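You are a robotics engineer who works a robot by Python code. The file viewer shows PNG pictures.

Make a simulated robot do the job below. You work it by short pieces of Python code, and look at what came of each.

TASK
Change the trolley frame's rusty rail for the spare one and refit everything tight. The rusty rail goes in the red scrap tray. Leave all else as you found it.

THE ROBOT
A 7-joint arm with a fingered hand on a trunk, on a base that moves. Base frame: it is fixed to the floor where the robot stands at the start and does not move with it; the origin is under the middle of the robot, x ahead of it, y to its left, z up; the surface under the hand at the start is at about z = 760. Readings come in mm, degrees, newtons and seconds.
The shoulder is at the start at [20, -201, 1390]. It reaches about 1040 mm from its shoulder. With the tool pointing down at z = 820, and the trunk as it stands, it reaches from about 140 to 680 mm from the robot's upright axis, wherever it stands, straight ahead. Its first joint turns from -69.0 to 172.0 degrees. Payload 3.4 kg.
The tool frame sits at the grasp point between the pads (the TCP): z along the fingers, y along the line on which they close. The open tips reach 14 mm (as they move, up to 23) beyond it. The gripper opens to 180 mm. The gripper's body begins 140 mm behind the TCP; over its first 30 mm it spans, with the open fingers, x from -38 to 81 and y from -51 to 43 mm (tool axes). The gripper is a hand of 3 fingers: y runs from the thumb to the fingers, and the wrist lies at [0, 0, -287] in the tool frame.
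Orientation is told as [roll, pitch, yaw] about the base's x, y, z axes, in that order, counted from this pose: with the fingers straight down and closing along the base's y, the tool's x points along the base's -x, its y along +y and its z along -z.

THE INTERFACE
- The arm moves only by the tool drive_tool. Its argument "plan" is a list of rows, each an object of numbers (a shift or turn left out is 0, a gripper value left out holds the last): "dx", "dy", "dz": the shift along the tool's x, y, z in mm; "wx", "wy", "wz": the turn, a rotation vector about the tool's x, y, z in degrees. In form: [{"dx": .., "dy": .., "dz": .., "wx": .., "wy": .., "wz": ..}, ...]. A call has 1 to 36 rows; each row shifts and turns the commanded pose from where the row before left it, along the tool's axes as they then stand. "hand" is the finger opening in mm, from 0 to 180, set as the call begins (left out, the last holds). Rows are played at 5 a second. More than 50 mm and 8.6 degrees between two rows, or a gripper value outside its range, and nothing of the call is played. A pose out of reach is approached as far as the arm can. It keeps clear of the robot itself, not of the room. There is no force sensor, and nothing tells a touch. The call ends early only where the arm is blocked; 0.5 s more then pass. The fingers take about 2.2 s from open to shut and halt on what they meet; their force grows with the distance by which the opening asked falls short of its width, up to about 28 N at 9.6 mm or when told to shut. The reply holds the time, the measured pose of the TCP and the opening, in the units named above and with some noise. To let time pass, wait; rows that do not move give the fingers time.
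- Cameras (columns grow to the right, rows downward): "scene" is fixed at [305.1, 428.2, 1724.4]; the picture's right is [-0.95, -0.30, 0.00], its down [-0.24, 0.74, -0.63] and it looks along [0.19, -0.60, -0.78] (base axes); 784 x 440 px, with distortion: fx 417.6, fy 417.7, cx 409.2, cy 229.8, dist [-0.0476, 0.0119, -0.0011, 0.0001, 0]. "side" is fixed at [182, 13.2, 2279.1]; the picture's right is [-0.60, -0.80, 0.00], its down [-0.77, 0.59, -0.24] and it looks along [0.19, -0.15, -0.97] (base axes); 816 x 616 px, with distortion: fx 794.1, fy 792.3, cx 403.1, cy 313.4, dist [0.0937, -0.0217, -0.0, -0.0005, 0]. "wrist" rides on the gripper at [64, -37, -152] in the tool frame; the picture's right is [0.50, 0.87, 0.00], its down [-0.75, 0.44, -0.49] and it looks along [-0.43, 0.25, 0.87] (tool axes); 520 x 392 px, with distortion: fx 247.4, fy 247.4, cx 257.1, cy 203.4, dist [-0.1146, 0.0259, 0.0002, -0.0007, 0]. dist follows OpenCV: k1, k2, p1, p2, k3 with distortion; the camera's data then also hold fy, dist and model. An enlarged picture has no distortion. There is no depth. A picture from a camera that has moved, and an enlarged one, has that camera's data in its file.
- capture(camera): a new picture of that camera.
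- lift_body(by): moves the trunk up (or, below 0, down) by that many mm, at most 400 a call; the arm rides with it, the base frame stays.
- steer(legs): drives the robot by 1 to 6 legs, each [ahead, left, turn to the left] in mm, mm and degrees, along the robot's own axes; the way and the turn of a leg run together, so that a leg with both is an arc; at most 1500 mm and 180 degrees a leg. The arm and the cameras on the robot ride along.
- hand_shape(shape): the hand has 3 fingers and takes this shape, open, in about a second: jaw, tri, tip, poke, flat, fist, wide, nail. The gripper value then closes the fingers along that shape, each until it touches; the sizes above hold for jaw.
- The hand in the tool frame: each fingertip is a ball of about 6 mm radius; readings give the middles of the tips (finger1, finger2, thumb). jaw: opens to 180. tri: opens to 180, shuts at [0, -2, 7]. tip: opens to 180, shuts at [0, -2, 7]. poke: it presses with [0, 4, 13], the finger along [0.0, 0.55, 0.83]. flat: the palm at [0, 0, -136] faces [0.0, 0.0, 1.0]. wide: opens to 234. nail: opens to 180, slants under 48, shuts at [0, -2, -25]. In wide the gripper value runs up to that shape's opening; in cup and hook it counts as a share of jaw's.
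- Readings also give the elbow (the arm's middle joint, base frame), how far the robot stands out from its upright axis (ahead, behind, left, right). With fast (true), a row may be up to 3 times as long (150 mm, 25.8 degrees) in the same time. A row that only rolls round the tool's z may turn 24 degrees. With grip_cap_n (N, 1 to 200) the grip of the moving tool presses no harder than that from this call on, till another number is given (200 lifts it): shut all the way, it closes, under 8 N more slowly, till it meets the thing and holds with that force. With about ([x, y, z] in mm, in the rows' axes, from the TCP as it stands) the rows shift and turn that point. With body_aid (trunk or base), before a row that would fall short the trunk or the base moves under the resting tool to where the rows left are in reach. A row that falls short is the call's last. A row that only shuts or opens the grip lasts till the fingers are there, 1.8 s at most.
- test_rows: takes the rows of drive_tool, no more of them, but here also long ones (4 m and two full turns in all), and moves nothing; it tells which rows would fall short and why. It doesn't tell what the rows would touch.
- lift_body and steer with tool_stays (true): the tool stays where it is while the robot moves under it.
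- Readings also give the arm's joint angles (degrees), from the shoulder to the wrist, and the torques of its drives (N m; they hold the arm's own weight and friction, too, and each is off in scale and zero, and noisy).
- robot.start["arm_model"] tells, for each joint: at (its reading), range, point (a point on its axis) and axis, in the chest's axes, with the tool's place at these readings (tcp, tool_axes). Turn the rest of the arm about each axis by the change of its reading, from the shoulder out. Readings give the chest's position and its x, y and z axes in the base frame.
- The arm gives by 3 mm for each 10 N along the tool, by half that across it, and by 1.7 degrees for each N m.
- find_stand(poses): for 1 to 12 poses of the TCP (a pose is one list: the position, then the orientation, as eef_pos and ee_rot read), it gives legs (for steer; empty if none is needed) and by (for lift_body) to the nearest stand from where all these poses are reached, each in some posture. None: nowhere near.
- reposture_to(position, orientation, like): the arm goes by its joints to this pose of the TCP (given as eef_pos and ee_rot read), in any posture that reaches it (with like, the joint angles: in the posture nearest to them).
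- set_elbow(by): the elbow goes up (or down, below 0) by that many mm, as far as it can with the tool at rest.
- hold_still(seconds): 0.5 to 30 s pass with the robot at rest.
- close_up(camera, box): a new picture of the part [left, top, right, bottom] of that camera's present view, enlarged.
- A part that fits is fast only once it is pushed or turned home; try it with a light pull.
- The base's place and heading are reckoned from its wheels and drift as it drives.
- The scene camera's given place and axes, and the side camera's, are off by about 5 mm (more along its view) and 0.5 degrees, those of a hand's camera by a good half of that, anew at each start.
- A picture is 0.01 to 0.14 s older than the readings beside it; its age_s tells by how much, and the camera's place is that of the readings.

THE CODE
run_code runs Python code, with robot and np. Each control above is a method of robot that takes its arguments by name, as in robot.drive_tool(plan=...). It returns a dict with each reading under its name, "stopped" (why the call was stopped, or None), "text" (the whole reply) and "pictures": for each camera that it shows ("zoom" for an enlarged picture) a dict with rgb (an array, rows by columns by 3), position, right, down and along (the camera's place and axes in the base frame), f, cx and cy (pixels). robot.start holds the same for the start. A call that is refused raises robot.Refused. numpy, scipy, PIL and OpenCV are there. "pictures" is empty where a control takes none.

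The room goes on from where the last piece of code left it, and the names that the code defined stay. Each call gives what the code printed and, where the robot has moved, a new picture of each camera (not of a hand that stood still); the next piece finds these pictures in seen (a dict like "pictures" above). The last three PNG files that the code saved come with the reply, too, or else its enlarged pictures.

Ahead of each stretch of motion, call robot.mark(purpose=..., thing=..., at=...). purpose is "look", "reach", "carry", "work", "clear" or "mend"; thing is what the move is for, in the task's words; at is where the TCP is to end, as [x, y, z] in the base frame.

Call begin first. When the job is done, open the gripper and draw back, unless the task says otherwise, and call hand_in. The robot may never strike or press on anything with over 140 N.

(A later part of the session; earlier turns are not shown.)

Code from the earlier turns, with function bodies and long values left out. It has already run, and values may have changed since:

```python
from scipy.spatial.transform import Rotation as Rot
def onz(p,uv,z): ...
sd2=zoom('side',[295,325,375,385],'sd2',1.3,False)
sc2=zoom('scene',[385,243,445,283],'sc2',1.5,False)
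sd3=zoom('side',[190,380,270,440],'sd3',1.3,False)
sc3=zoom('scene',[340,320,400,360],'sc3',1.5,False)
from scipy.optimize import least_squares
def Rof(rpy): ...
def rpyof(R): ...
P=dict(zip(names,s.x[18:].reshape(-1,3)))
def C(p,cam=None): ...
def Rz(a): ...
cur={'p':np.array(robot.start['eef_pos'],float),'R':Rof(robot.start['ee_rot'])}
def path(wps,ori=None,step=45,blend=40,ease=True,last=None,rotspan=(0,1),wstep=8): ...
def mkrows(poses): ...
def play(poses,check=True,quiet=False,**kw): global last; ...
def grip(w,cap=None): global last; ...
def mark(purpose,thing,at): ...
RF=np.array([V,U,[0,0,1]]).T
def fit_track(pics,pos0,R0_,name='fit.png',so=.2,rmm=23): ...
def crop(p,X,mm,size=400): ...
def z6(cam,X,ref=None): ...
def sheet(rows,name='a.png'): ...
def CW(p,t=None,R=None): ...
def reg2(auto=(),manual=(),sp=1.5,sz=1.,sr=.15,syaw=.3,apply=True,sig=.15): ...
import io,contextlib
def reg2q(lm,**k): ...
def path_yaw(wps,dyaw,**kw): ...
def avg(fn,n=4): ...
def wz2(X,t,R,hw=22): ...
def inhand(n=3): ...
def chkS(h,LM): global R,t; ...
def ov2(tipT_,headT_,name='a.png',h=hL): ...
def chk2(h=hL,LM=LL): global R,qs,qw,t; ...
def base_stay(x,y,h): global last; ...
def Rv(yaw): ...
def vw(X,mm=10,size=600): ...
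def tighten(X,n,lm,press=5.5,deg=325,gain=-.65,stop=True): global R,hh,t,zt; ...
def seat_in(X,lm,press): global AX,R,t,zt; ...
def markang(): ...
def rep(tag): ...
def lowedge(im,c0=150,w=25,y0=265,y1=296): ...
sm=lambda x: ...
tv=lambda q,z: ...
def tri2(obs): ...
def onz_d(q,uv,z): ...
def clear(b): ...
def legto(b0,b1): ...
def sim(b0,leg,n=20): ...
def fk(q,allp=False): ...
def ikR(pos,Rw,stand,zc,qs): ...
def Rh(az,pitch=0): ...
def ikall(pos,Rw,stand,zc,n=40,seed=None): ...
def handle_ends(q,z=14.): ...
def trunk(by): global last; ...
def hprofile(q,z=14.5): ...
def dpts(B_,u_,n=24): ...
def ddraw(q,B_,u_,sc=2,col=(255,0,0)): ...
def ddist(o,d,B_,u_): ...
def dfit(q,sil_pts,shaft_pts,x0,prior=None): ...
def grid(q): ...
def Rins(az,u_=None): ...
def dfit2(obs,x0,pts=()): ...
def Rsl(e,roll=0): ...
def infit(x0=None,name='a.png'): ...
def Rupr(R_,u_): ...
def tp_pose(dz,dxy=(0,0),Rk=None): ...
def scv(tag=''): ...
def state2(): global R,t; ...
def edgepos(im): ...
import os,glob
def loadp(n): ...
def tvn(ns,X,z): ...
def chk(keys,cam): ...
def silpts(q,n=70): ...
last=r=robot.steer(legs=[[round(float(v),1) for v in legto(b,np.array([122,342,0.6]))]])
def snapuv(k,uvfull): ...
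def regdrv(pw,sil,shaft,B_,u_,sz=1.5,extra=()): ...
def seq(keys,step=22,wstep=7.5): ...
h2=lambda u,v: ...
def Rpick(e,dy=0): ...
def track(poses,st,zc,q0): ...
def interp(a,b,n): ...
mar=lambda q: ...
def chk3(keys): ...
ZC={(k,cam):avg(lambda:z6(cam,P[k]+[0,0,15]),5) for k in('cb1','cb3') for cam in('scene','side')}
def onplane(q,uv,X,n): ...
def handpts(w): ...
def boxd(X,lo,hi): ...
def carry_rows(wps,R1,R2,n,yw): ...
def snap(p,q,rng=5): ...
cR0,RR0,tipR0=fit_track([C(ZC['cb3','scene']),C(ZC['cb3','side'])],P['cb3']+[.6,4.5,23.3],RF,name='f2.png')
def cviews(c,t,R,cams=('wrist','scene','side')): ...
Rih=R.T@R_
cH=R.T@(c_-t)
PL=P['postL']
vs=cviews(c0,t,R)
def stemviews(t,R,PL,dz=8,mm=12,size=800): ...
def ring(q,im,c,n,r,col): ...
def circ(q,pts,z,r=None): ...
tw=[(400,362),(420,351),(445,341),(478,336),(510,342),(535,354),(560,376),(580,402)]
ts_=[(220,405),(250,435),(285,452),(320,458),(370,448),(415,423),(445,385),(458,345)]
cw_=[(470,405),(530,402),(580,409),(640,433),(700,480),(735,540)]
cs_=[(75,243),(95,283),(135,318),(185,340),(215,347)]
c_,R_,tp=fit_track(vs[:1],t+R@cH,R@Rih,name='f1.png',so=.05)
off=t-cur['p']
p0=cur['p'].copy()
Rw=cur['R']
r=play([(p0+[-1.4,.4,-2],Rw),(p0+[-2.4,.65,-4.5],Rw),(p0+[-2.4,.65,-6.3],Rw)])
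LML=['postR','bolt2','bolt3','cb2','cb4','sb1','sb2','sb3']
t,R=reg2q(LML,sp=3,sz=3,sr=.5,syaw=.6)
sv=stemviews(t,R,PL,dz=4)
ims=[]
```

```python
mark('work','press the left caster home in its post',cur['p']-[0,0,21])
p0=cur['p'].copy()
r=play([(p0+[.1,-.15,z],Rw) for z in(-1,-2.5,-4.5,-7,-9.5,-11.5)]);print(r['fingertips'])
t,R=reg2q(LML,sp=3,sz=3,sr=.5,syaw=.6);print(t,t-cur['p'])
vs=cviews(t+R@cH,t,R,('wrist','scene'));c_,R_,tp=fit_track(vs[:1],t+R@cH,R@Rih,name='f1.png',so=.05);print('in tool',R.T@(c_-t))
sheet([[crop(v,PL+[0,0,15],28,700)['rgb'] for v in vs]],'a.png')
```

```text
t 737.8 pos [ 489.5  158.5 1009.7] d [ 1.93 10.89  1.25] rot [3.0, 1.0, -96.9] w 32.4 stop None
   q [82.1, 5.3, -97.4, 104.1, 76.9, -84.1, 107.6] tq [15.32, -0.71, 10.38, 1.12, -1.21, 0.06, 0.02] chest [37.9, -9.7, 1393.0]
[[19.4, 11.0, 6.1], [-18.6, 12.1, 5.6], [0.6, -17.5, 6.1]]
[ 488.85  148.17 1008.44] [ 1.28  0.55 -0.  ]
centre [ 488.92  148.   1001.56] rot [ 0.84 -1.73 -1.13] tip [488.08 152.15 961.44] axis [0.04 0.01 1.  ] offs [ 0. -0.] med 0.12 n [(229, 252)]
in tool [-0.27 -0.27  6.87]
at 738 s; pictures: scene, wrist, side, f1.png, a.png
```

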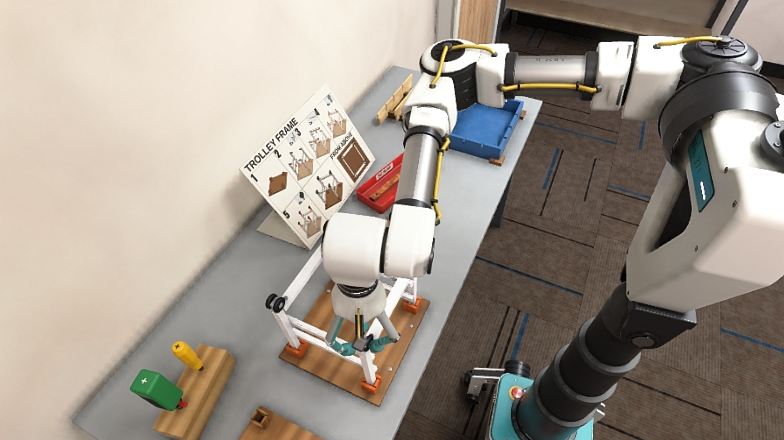

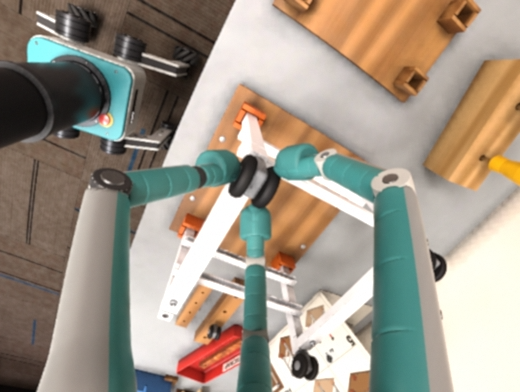

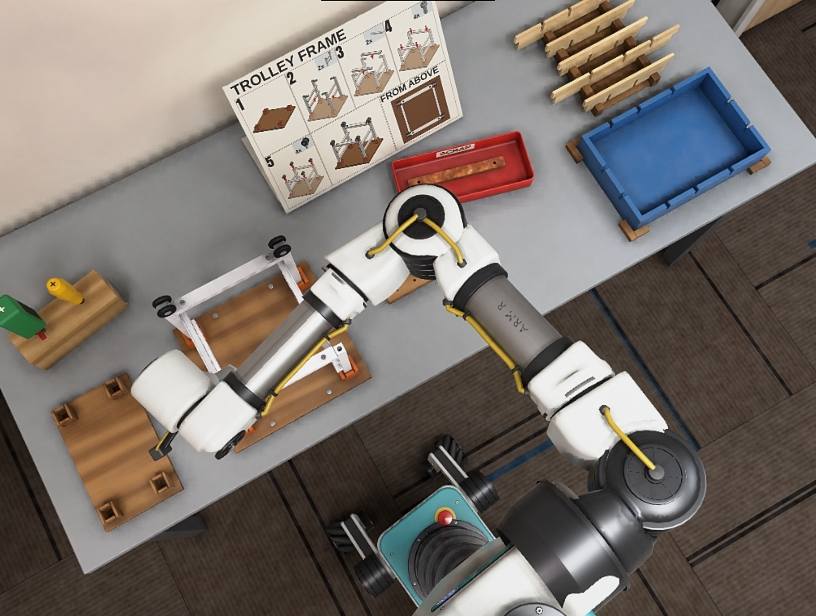

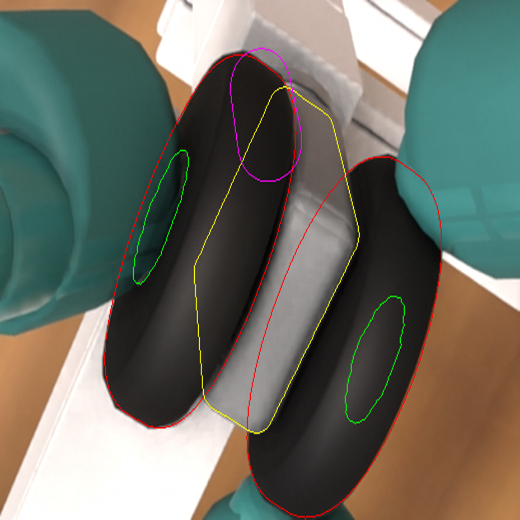

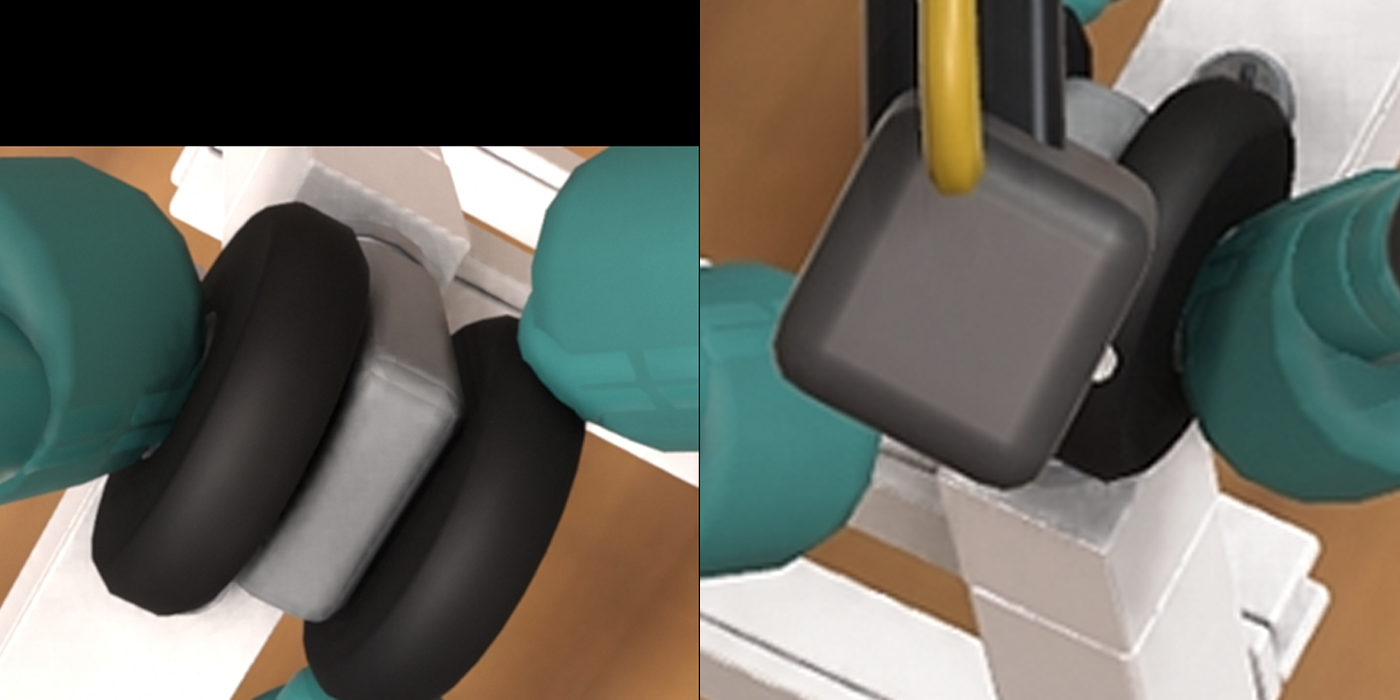

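```python
oL,oRL,_=fit_track([C(sd3),C(sc3)],PL+[-.6,-4.5,23],RF@Rz(180),name='f2.png');oR,oRR,_=fit_track([C(sd2),C(sc2)],P['postR']+[.6,4.5,23],RF,name='f2.png');print(oL-PL,oR-P['postR'])
def wheelz(c0,R0_,sgn=1,cam='scene',n=6,rng_=(-170,60),show_=False):
    """height of the caster from the outline of one wheel, sliding only along the post"""
    q=C(avg(lambda:z6(cam,c0),n));return q
def state(tag):
    global t,R
    t,R=reg2q(LML,sp=3,sz=3,sr=.5,syaw=.6);w=CW(wz2(t+R@cH+[0,0,-5],t,R,40),t,R)
    with contextlib.redirect_stdout(io.StringIO()): c,R__,_=fit_track([w],t+R@cH,R@Rih,name='f1.png',so=.05)
    print(tag,'cmd z',cur['p'][2].round(1),'true',t.round(2),'give',(t-cur['p']).round(1),'wheel',c.round(2),'in tool',(R.T@(c-t)).round(2),'tips',last['fingertips'],'tq',last['joint torques'][:4])
    return crop(C(avg(lambda:z6('scene',PL+[0,0,15]),4)),PL+[0,0,15],28,500)['rgb']
ims=[state('in')];p0=cur['p'].copy()
play([(p0+[0,-.2,z],Rw) for z in(-2,-4.5,-7,-9)],quiet=True);ims.append(state('-9'))
sheet([ims+[crop(C(sc3),PL+[.65,.46,15],28,500)['rgb']]],'a.png')
```

```text
centre [488.94 148.46 995.86] rot [-1.16 -0.6  -0.19] tip [489.22 153.78 955.86] axis [ 0.01 -0.02  1.  ] offs [-0.03 -0.04  0.05  0.02] med 0.08 n [(300, 300), (285, 300)]
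centre [461.14 -62.14 995.65] rot [-2.03  0.42 -0.09] tip [460.07 -67.96 955.74] axis [0.01 0.03 1.  ] offs [ 0.03 -0.01 -0.01  0.02] med 0.08 n [(300, 300), (293, 300)]
[-0.31 -3.67 22.79] [ 1.    4.   22.62]
in cmd z 1008.4 true [ 488.79  148.15 1008.42] give [ 1.2  0.5 -0. ] wheel [ 488.88  147.96 1001.48] in tool [-0.29 -0.26  6.93] tips [[19.4, 11.0, 6.1], [-18.6, 12.1, 5.6], [0.6, -17.5, 6.1]] tq [15.32, -0.71, 10.38, 1.12]
-9 cmd z 999.4 true [ 489.09  148.46 1001.03] give [1.5 1.  1.6] wheel [489.19 148.46 994.63] in tool [-0.1  -0.25  6.4 ] tips [[18.8, 11.2, 6.6], [-18.6, 12.1, 5.6], [0.6, -17.5, 6.1]] tq [14.22, -1.63, 8.72, 0.32]
at 739 s; pictures: scene, wrist, side, f2.png, f1.png, a.png
```

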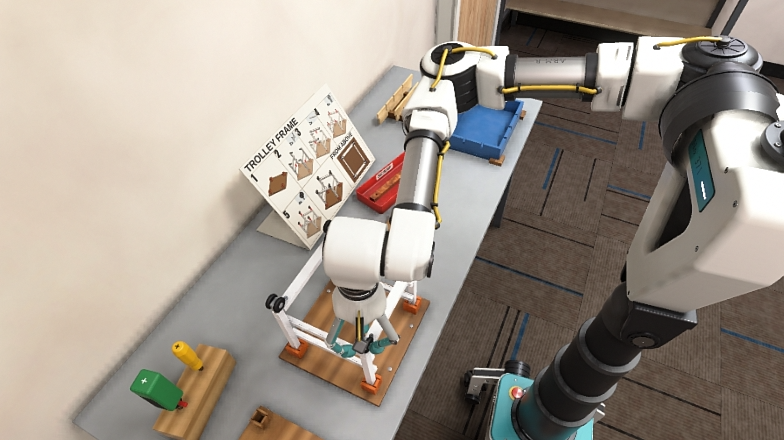

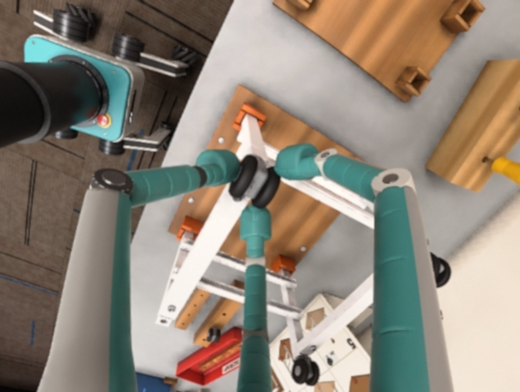

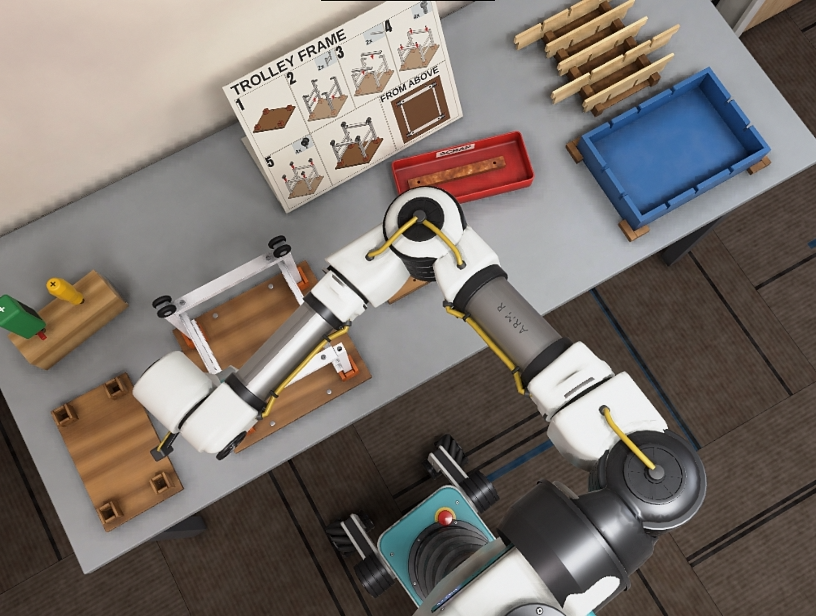

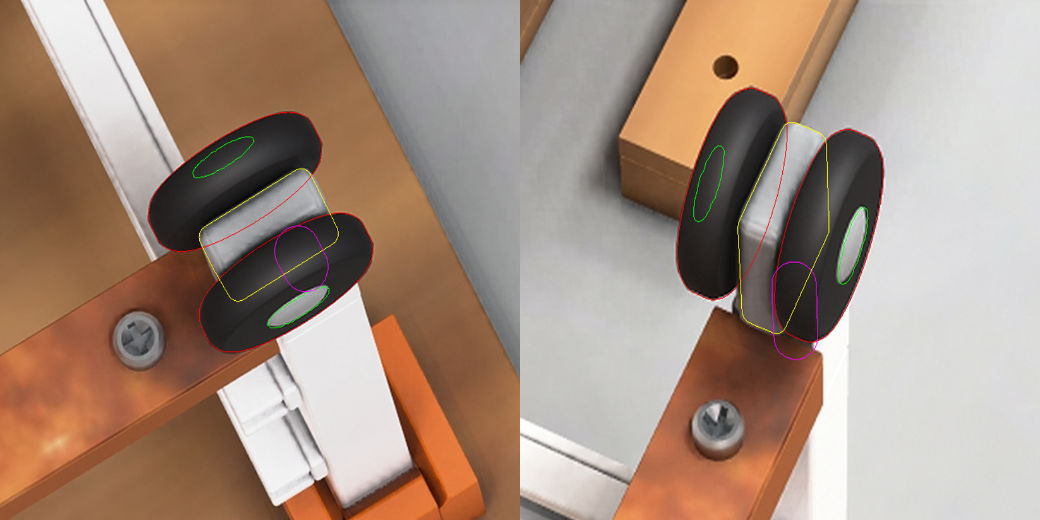

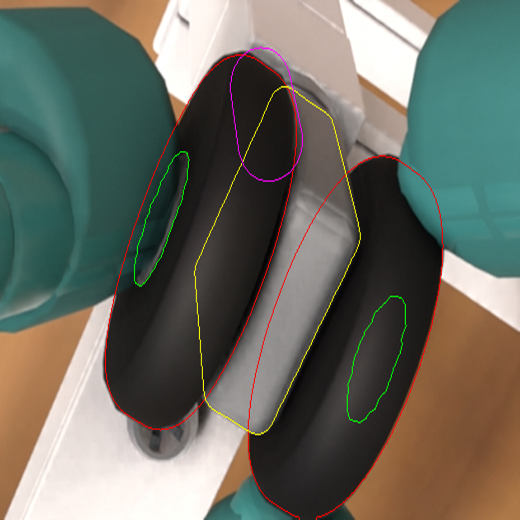

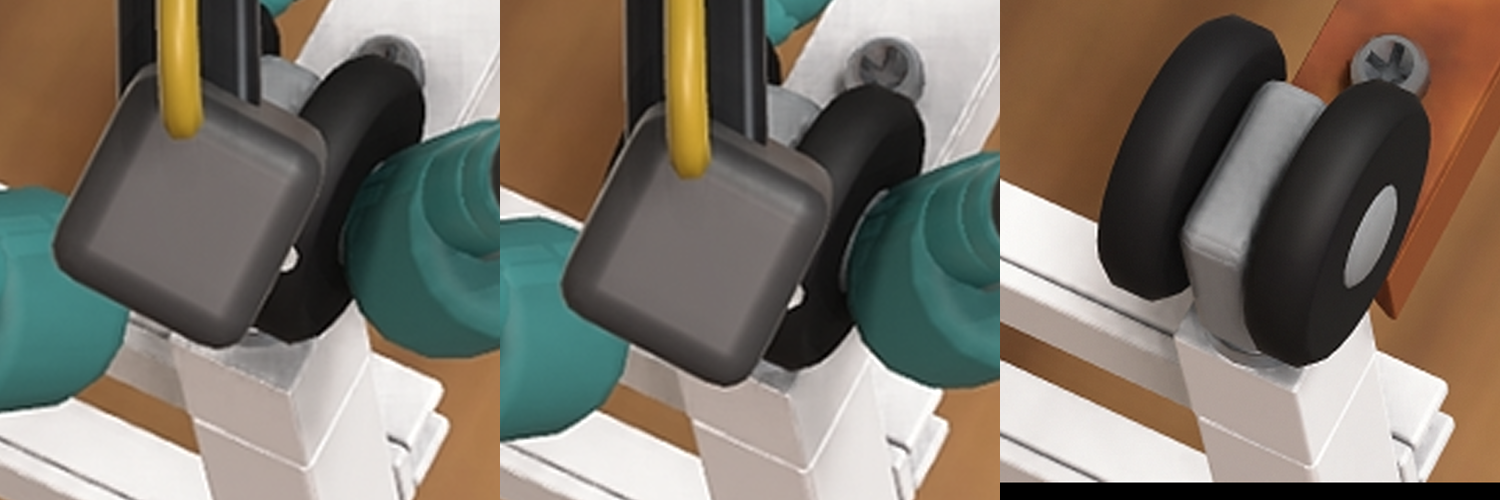

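```python
p0=cur['p'].copy()
play([(p0+[0,0,z],Rw) for z in(-1.5,-3,-4.5)],quiet=True);ims.append(state('press'))
sheet([ims[-2:]],'a.png')
```

```text
press cmd z 994.9 true [489.03 148.54 999.79] give [1.5 1.1 4.8] wheel [489.24 148.53 994.53] in tool [-0.07 -0.09  5.27] tips [[18.7, 10.9, 6.9], [-18.6, 12.1, 5.6], [0.2, -16.9, 6.0]] tq [12.05, -0.77, 6.18, -0.92]
at 741 s; pictures: scene, wrist, side, f1.png, a.png
```

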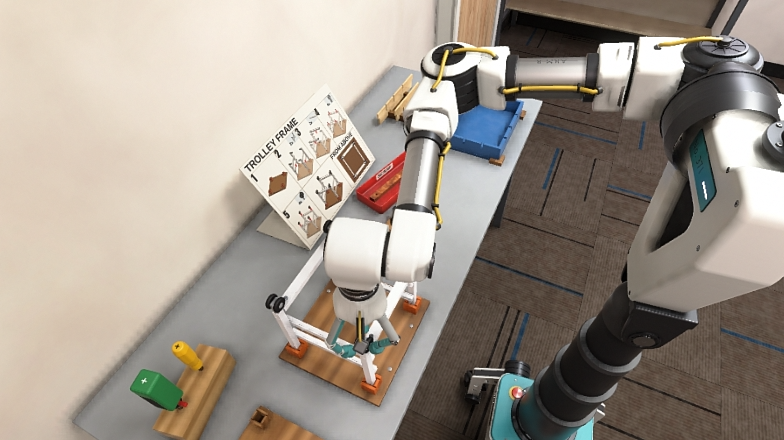

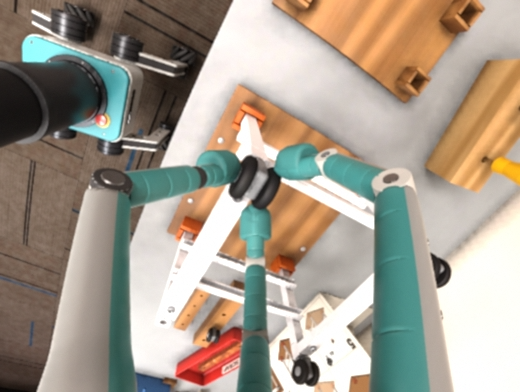

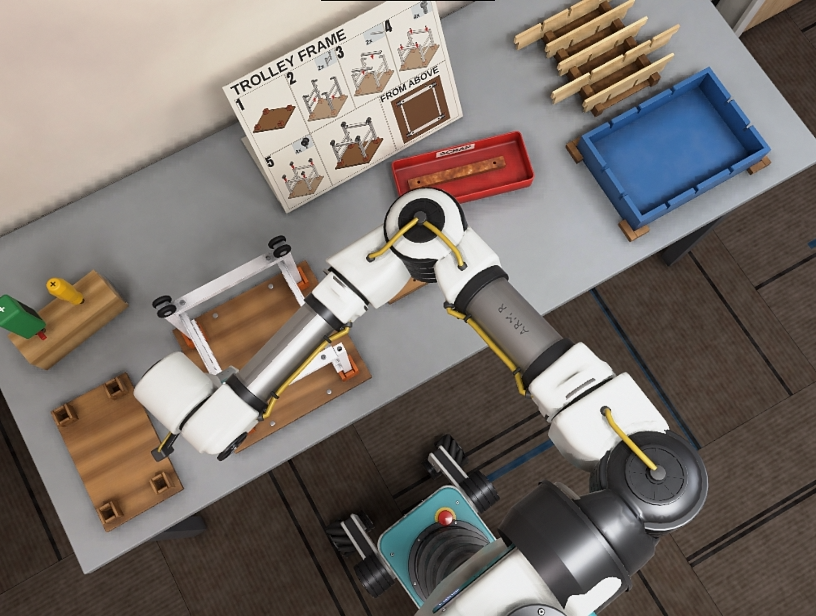

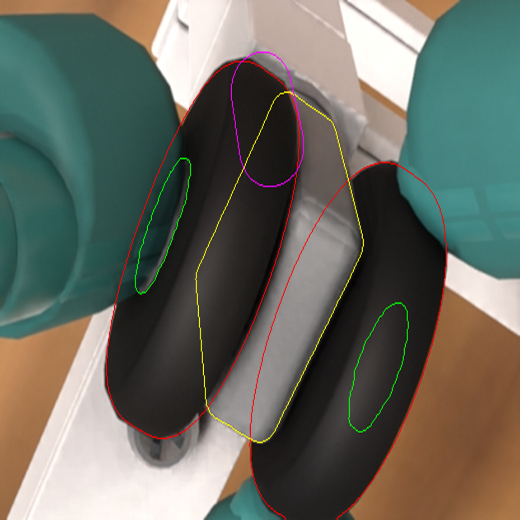

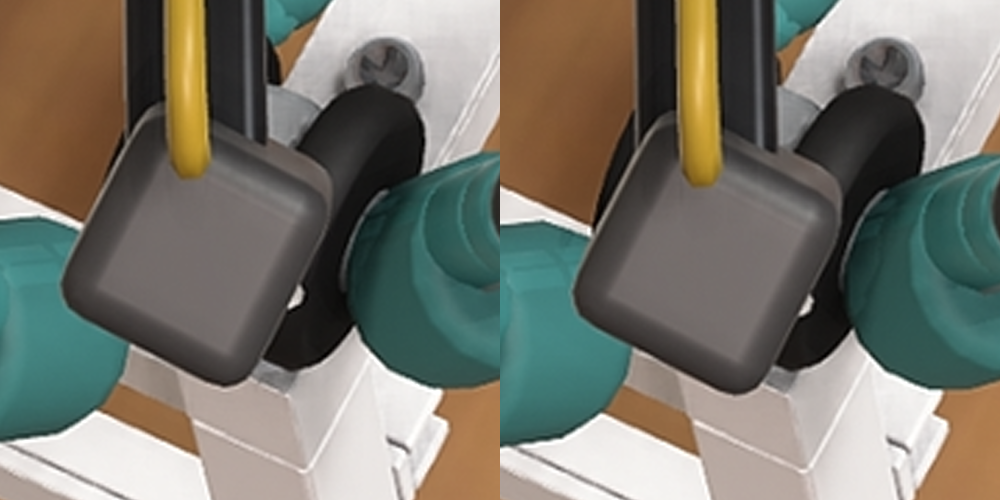

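```python
p0=cur['p'].copy()
play([(np.r_[p0[:2],z],Rw) for z in(997.5,1000,1001.8,1003.2)],quiet=True);ims.append(state('pull'))
sheet([ims[-2:]],'a.png')
```

```text
pull cmd z 1003.2 true [ 488.17  148.14 1001.66] give [ 0.6  0.7 -1.5] wheel [489.13 148.35 994.62] in tool [0.22 0.56 7.09] tips [[18.9, 12.0, 7.0], [-18.6, 12.1, 5.6], [0.2, -16.9, 6.0]] tq [16.13, -0.92, 11.03, 2.19]
at 742 s; pictures: scene, wrist, side, f1.png, a.png
```

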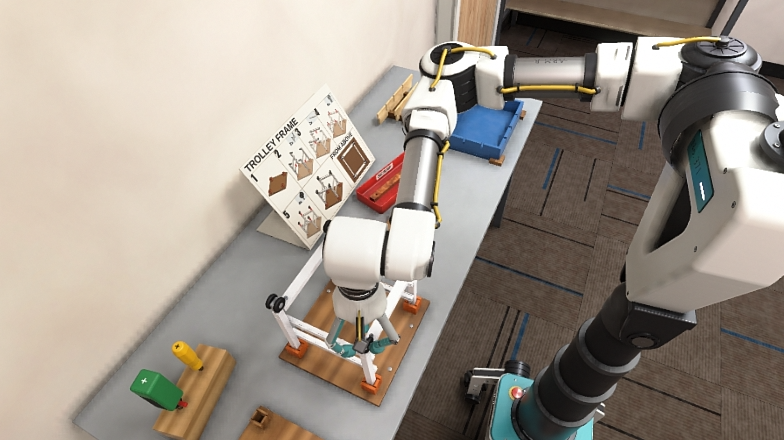

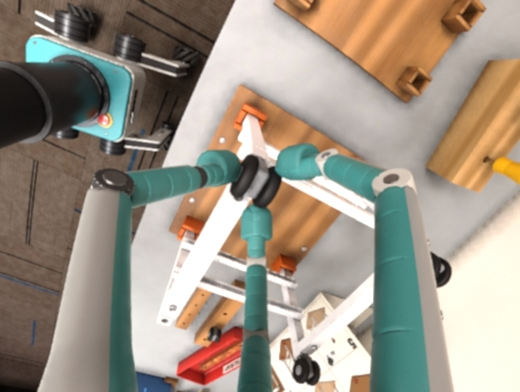

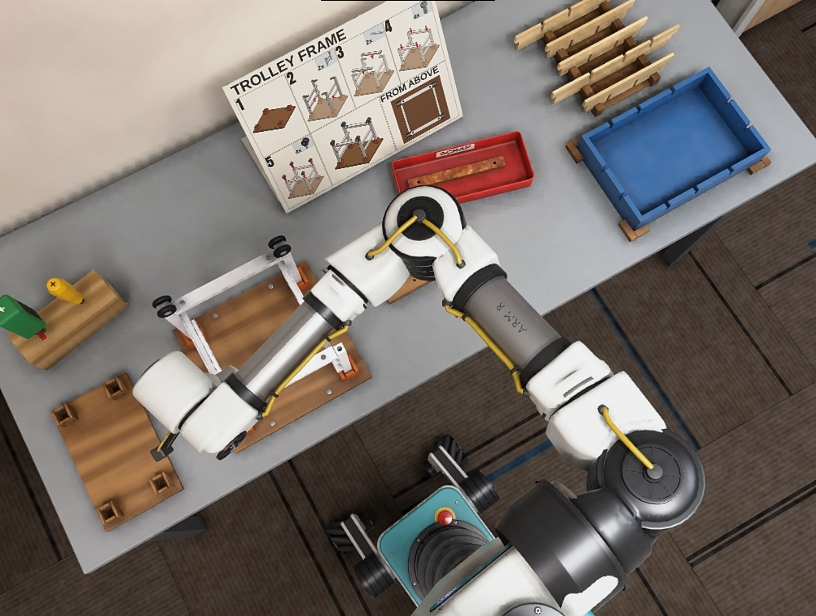

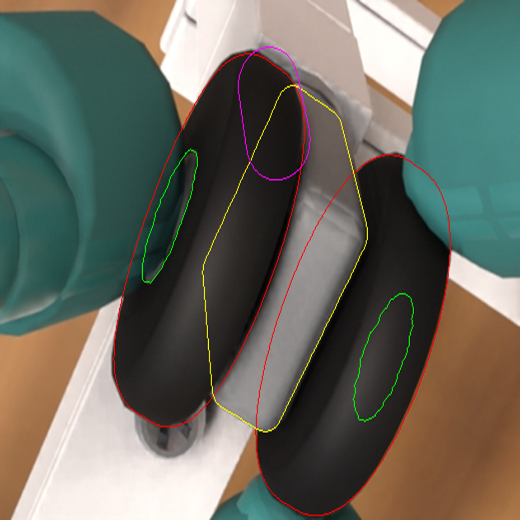

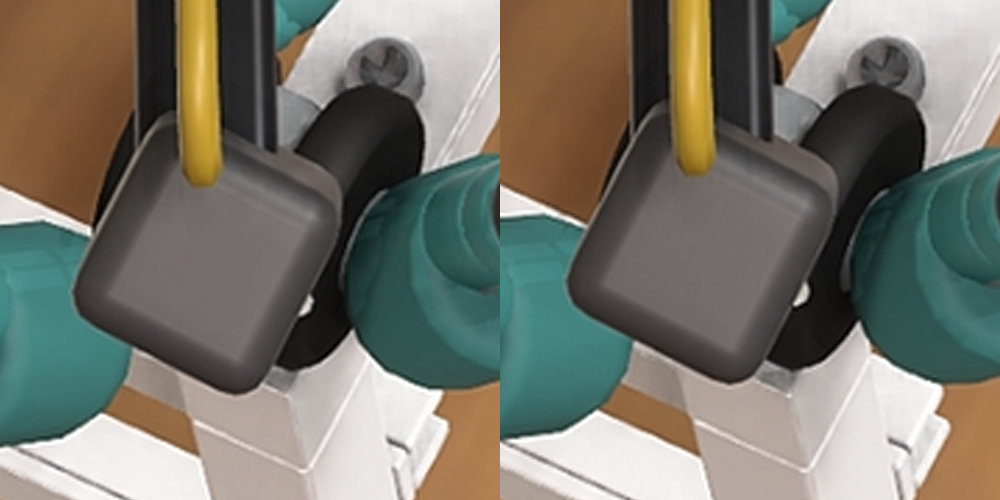

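```python
play([(np.r_[p0[:2],z],Rw) for z in(1004.1,1004.9)],quiet=True);ims.append(state('pull2'))
sheet([ims[-2:]],'a.png');os.remove('f1.png')
```

```text
pull2 cmd z 1004.9 true [ 488.14  148.03 1002.46] give [ 0.6  0.6 -2.4] wheel [489.16 148.25 994.42] in tool [0.23 0.56 8.08] tips [[18.9, 12.0, 7.0], [-18.9, 12.5, 6.6], [0.2, -16.9, 6.0]] tq [17.22, -2.96, 12.51, 1.33]
at 743 s; pictures: scene, wrist, side, a.png
```

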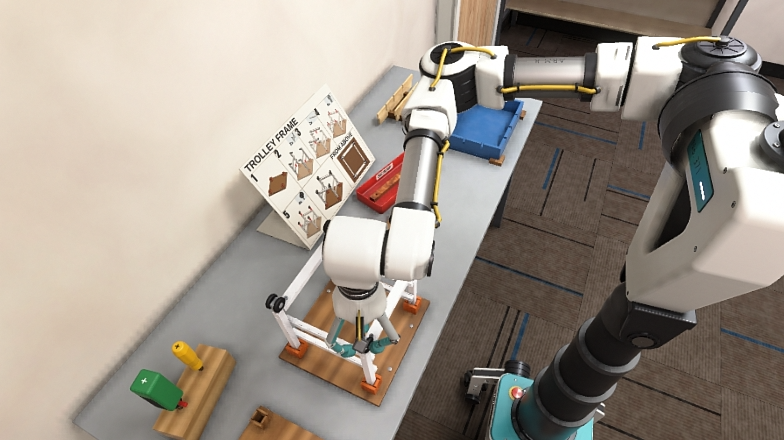

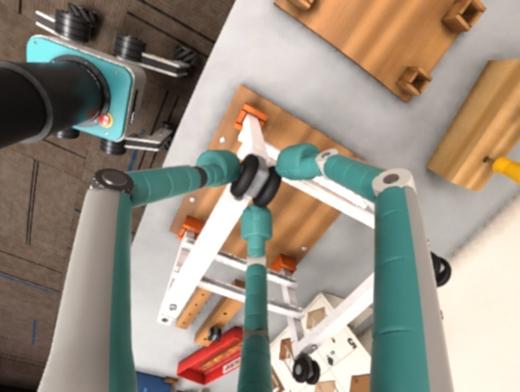

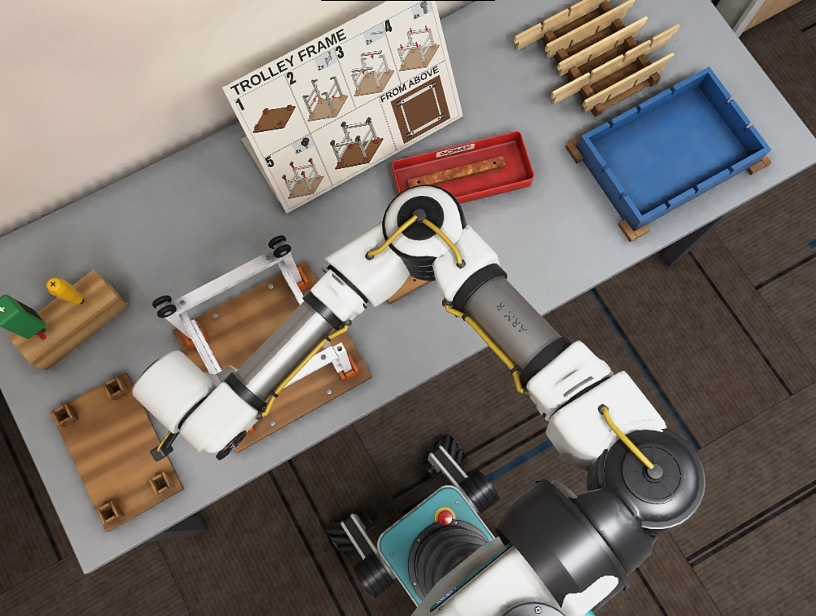

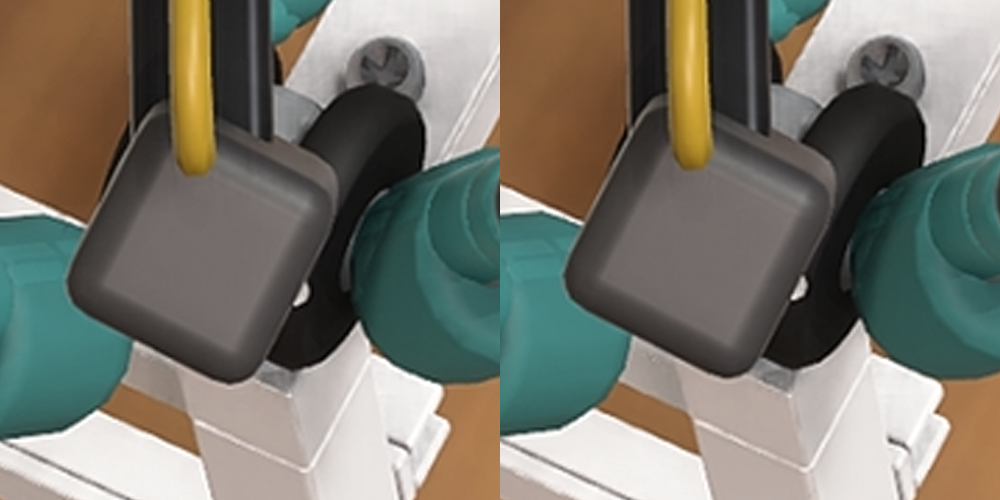

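```python
mark('clear','let go of the left caster',cur['p']+[0,0,50])
grip(48)
cur['p']=cur['p']+[1.,.3,0]
yR=89.4;Rg=Rof([0,0,yR]);GR=cR0+1.8*Rg[:,1]+[0,0,6.5];print(GR)
mark('reach','the right caster in its block',GR)
p0=cur['p'].copy();Rv0=Rof([0,0,rpyof(cur['R'])[2]]);dY=yR-rpyof(cur['R'])[2];tilt=Rot.from_matrix(Rv0.T@cur['R']).as_rotvec()
ps=path_yaw([p0+[0,-3,62],[505,-100,1065],[582,-325,1000],GR+[0,0,32]],dY,step=40,blend=[30,110,90],rotspan=(.07,.9))
n=len(ps);ps=[(p_,R__@Rot.from_rotvec(-tilt*min(1,max(0,i-2)/(n*.6))).as_matrix()) for i,(p_,R__) in enumerate(ps)];print(n,rpyof(ps[-1][1]))
pts,rad=handpts(48)
print([(round((boxd(p_+pts@R__.T,[440,-100,775],[705,165,976])-rad).min()),round((boxd(p_+pts@R__.T,[640,-110,975],[680,-70,1013])-rad).min()),round((boxd(p_+pts@R__.T,[475,131,975],[503,165,1012])-rad).min())) for p_,R__ in ps])
tr=track(ps,(31,-15,.3),1392,np.array(last['joint angles']));print(tr[-1][0].round(),[round(mar(x[0])) for x in tr])
print(robot.test_rows(plan=mkrows(ps+[(GR,Rg)]))['text'])
```

```text
t 744.5 pos [ 487.9  158.6 1005. ] d [ 0.33 11.19  0.1 ] rot [2.9, 1.1, -96.8] w 48.0 stop None
   q [81.6, 5.3, -97.6, 104.0, 76.3, -84.1, 107.7] tq [15.16, -1.92, 10.23, 0.53, -1.07, -0.05, -0.02] chest [36.9, -9.7, 1393.9]
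   tips [[26.1, 14.3, 7.0], [-26.7, 16.2, 7.3], [0.1, -29.3, 6.4]]
[ 584.84 -330.81  818.65]
31 [ 0.   0.  89.4]
[(23, 198, 0), (41, 204, 10), (64, 210, 31), (75, 199, 42), (75, 182, 42), (75, 165, 48), (75, 151, 60), (75, 137, 76), (75, 126, 95), (75, 116, 116), (73, 107, 138), (72, 101, 160), (70, 97, 184), (67, 92, 208), (65, 88, 234), (67, 85, 259), (73, 85, 274), (81, 88, 286), (92, 93, 298), (106, 101, 312), (119, 111, 326), (130, 121, 340), (140, 130, 355), (145, 141, 367), (149, 151, 377), (152, 161, 384), (154, 169, 388), (155, 170, 389), (156, 174, 391), (157, 174, 393), (157, 174, 395)]
[  74.   52. -107.   94.   77.  -61. -132.] [29, 29, 28, 28, 29, 29, 27, 26, 24, 23, 22, 22, 21, 22, 22, 23, 24, 25, 27, 28, 30, 32, 35, 37, 39, 42, 41, 41, 41, 40, 40]
every row is in reach
fingertips at the last pose, as now bent (base frame): [[577.0, -345.0, 813.0], [575.0, -292.0, 813.0], [622.0, -319.0, 813.0]]
at 744 s; pictures: scene, wrist, side
```

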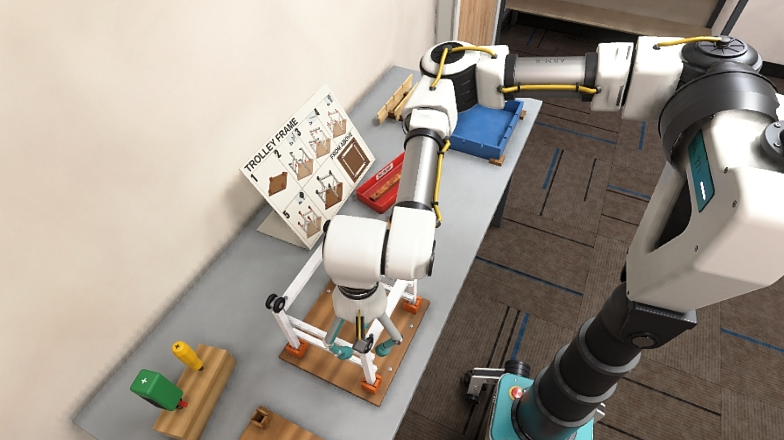

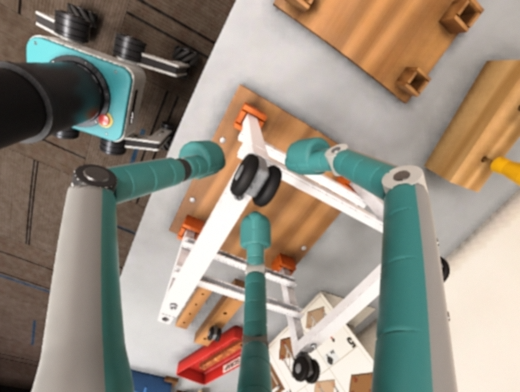

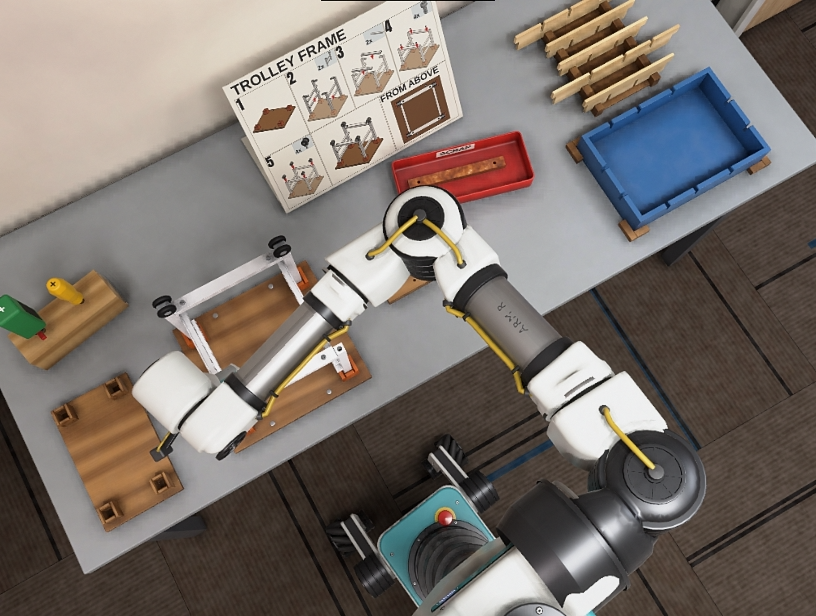

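```python
r=play(ps)
LMB_=['cb1','cb2','cb4','sb1','sb2','sb3','sb4']
t,R=reg2(LMB_,sp=4,sz=3,sr=.5,syaw=.6,apply=False);print(t-cur['p'])
vs=cviews(cR0,t,R,('wrist',));cR1,RR1,tipR1=fit_track([vs[0],C(ZC['cb3','scene']),C(ZC['cb3','side'])],cR0,RF@Rz(7),name='f1.png');print(tipR1-P['cb3'])
nL,nRL,_=fit_track([C(avg(lambda:z6(cam,oL),4)) for cam in('side','scene')],oL+[-.65,-.46,0],RF@Rz(180),name='f2.png');print('left caster now - before',nL-oL)
```

```text
t 751.1 pos [ 590.9 -319.   851.3] d [ 6.06 11.81  0.65] rot [0.3, -0.1, 90.1] w 48.0 stop None
   q [73.7, 51.2, -105.9, 94.8, 75.9, -62.9, -131.0] tq [13.92, 5.0, 8.98, 0.27, -1.04, 0.04, 0.04] chest [37.8, -14.3, 1396.0]
bad sb1 1.9
bad sb4 0.75
reg [-1.53  0.7   0.84  0.17  0.19 -0.23] res [-0.03 -0.01  0.05 -0.01 -0.02  0.    0.    0.02  0.   -0.01] -> [ 583.31 -330.11  851.48] [ 0.19 -0.16 89.17]
[-1.53  0.7   0.84]
centre [ 586.49 -330.61  812.39] rot [-0.12  0.14  0.05] tip [ 586.35 -335.19  772.3 ] axis [0. 0. 1.] offs [-0.06 -0.13  0.    0.05  0.    0.18] med 0.08 n [(197, 300), (244, 300), (250, 300)]
[  0.39  -0.28 -17.75]
centre [488.64 148.66 995.97] rot [-0.15 -0.3  -0.26] tip [489.05 153.25 955.88] axis [ 0. -0.  1.] offs [ 0.04 -0.03 -0.02  0.04] med 0.07 n [(257, 300), (297, 300)]
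left caster now - before [-0.3   0.2   0.11]
at 751 s; pictures: scene, wrist, side, f1.png, f2.png
```

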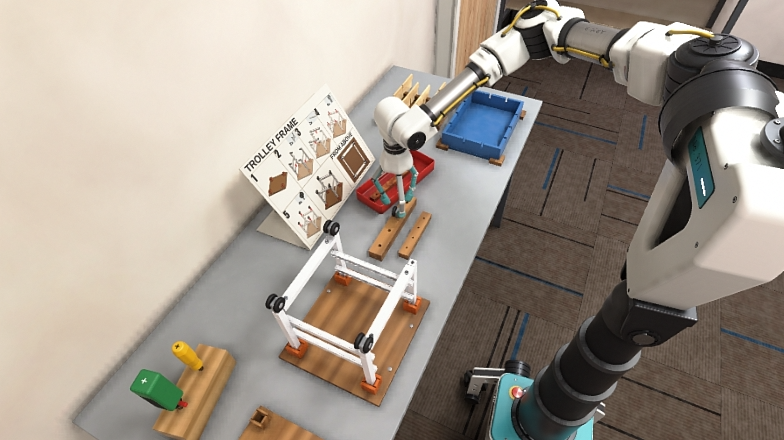

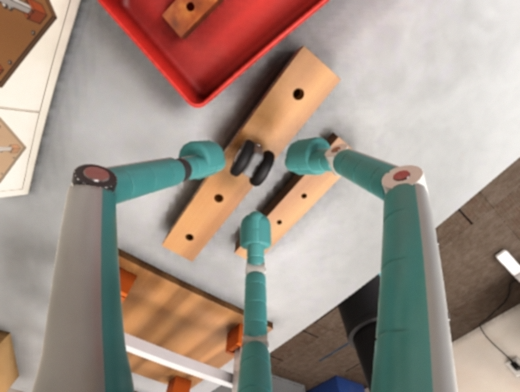

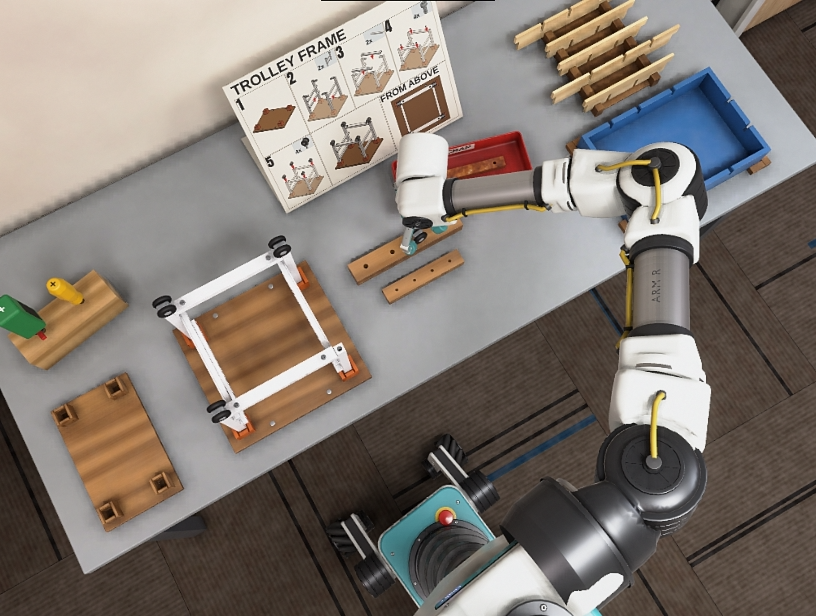

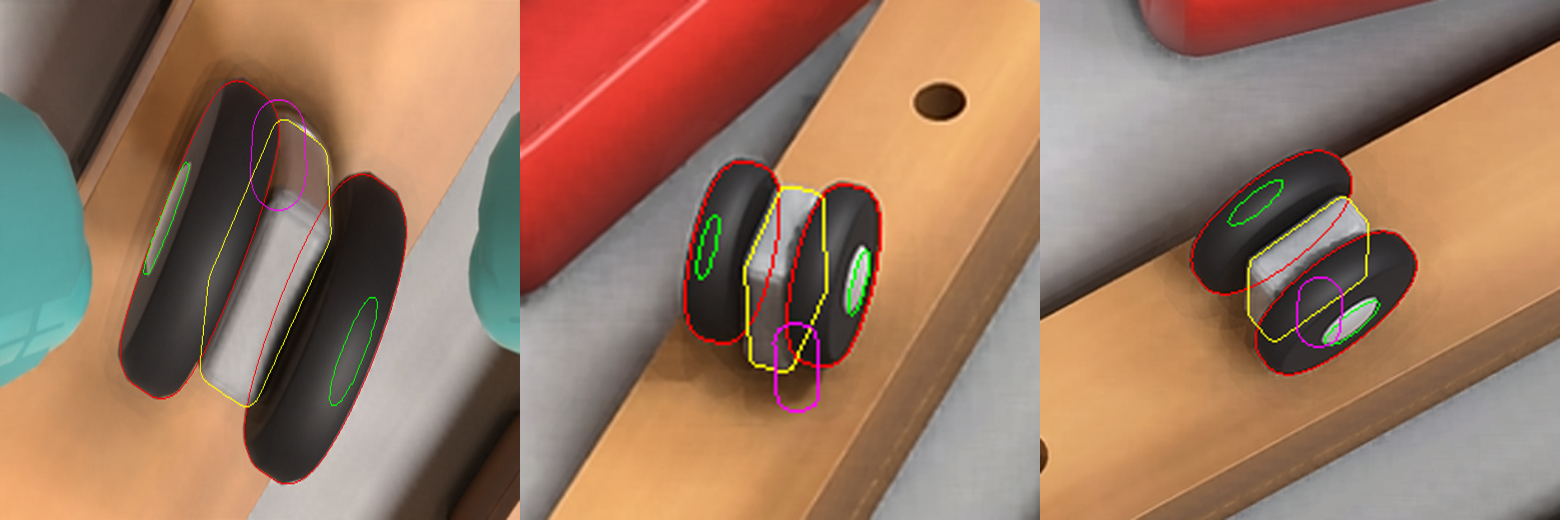

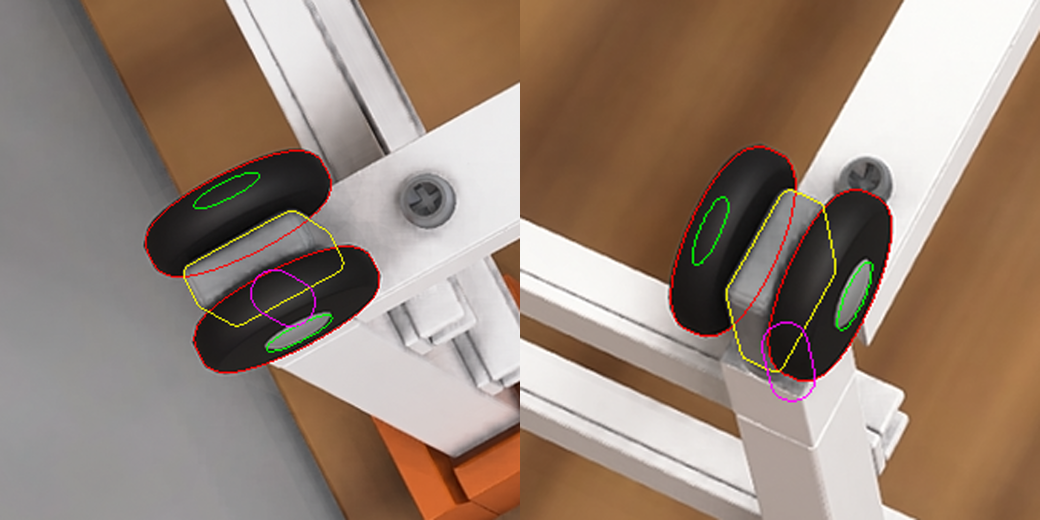

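```python
chk3(['postR','bolt1','bolt3'])
cur['p']=t.copy();cur['R']=Rz(-.23)@cur['R'];Rg=Rof([0,0,89.5]);GR=cR1+1.8*Rg[:,1]+[0,0,6.7]
r=play(path([GR+[0,0,16],GR],Rg,step=10,blend=8,rotspan=(0,.6)),hand=43)
t,R=reg2(['cb1','cb2','cb4','sb2','sb3'],sp=2,sz=2,sr=.4,syaw=.4,apply=False);print(t-GR,'caster in tool',R.T@(cR1-t),r['fingertips'])
```

```text
postR [[-0.05, -0.15, np.float64(0.15)], [0.01, -0.1, np.float64(0.11)]]
bolt1 [[-0.15, 0.01, np.float64(0.21)], [-0.15, -0.18, np.float64(0.16)]]
bolt3 [[-0.15, 0.19, np.float64(0.19)], [-0.31, 0.09, np.float64(0.17)]]
t 752.6 pos [ 593.1 -319.6  819.2] d [ 8.41 10.99  0.11] rot [0.2, -0.1, 90.5] w 43.3 stop None
   q [70.7, 49.0, -106.1, 90.6, 75.1, -60.1, -132.4] tq [14.05, 4.56, 8.87, 0.08, -1.03, 0.04, -0.07] chest [37.9, -14.3, 1396.0]
reg [0.38 0.25 0.15 0.18 0.2  0.11] res [-0.01 -0.    0.04 -0.03 -0.02 -0.01  0.    0.05 -0.01 -0.01] -> [ 585.07 -330.34  819.23] [ 0.2  -0.18 89.61]
[0.38 0.25 0.15] caster in tool [ 0.28 -1.44  6.84] [[24.0, 14.3, 7.6], [-22.0, 12.9, 7.0], [0.3, -28.5, 7.0]]
at 753 s; pictures: scene, wrist, side, 3744_zoom.png, 3745_zoom.png, 3746_zoom.png
```

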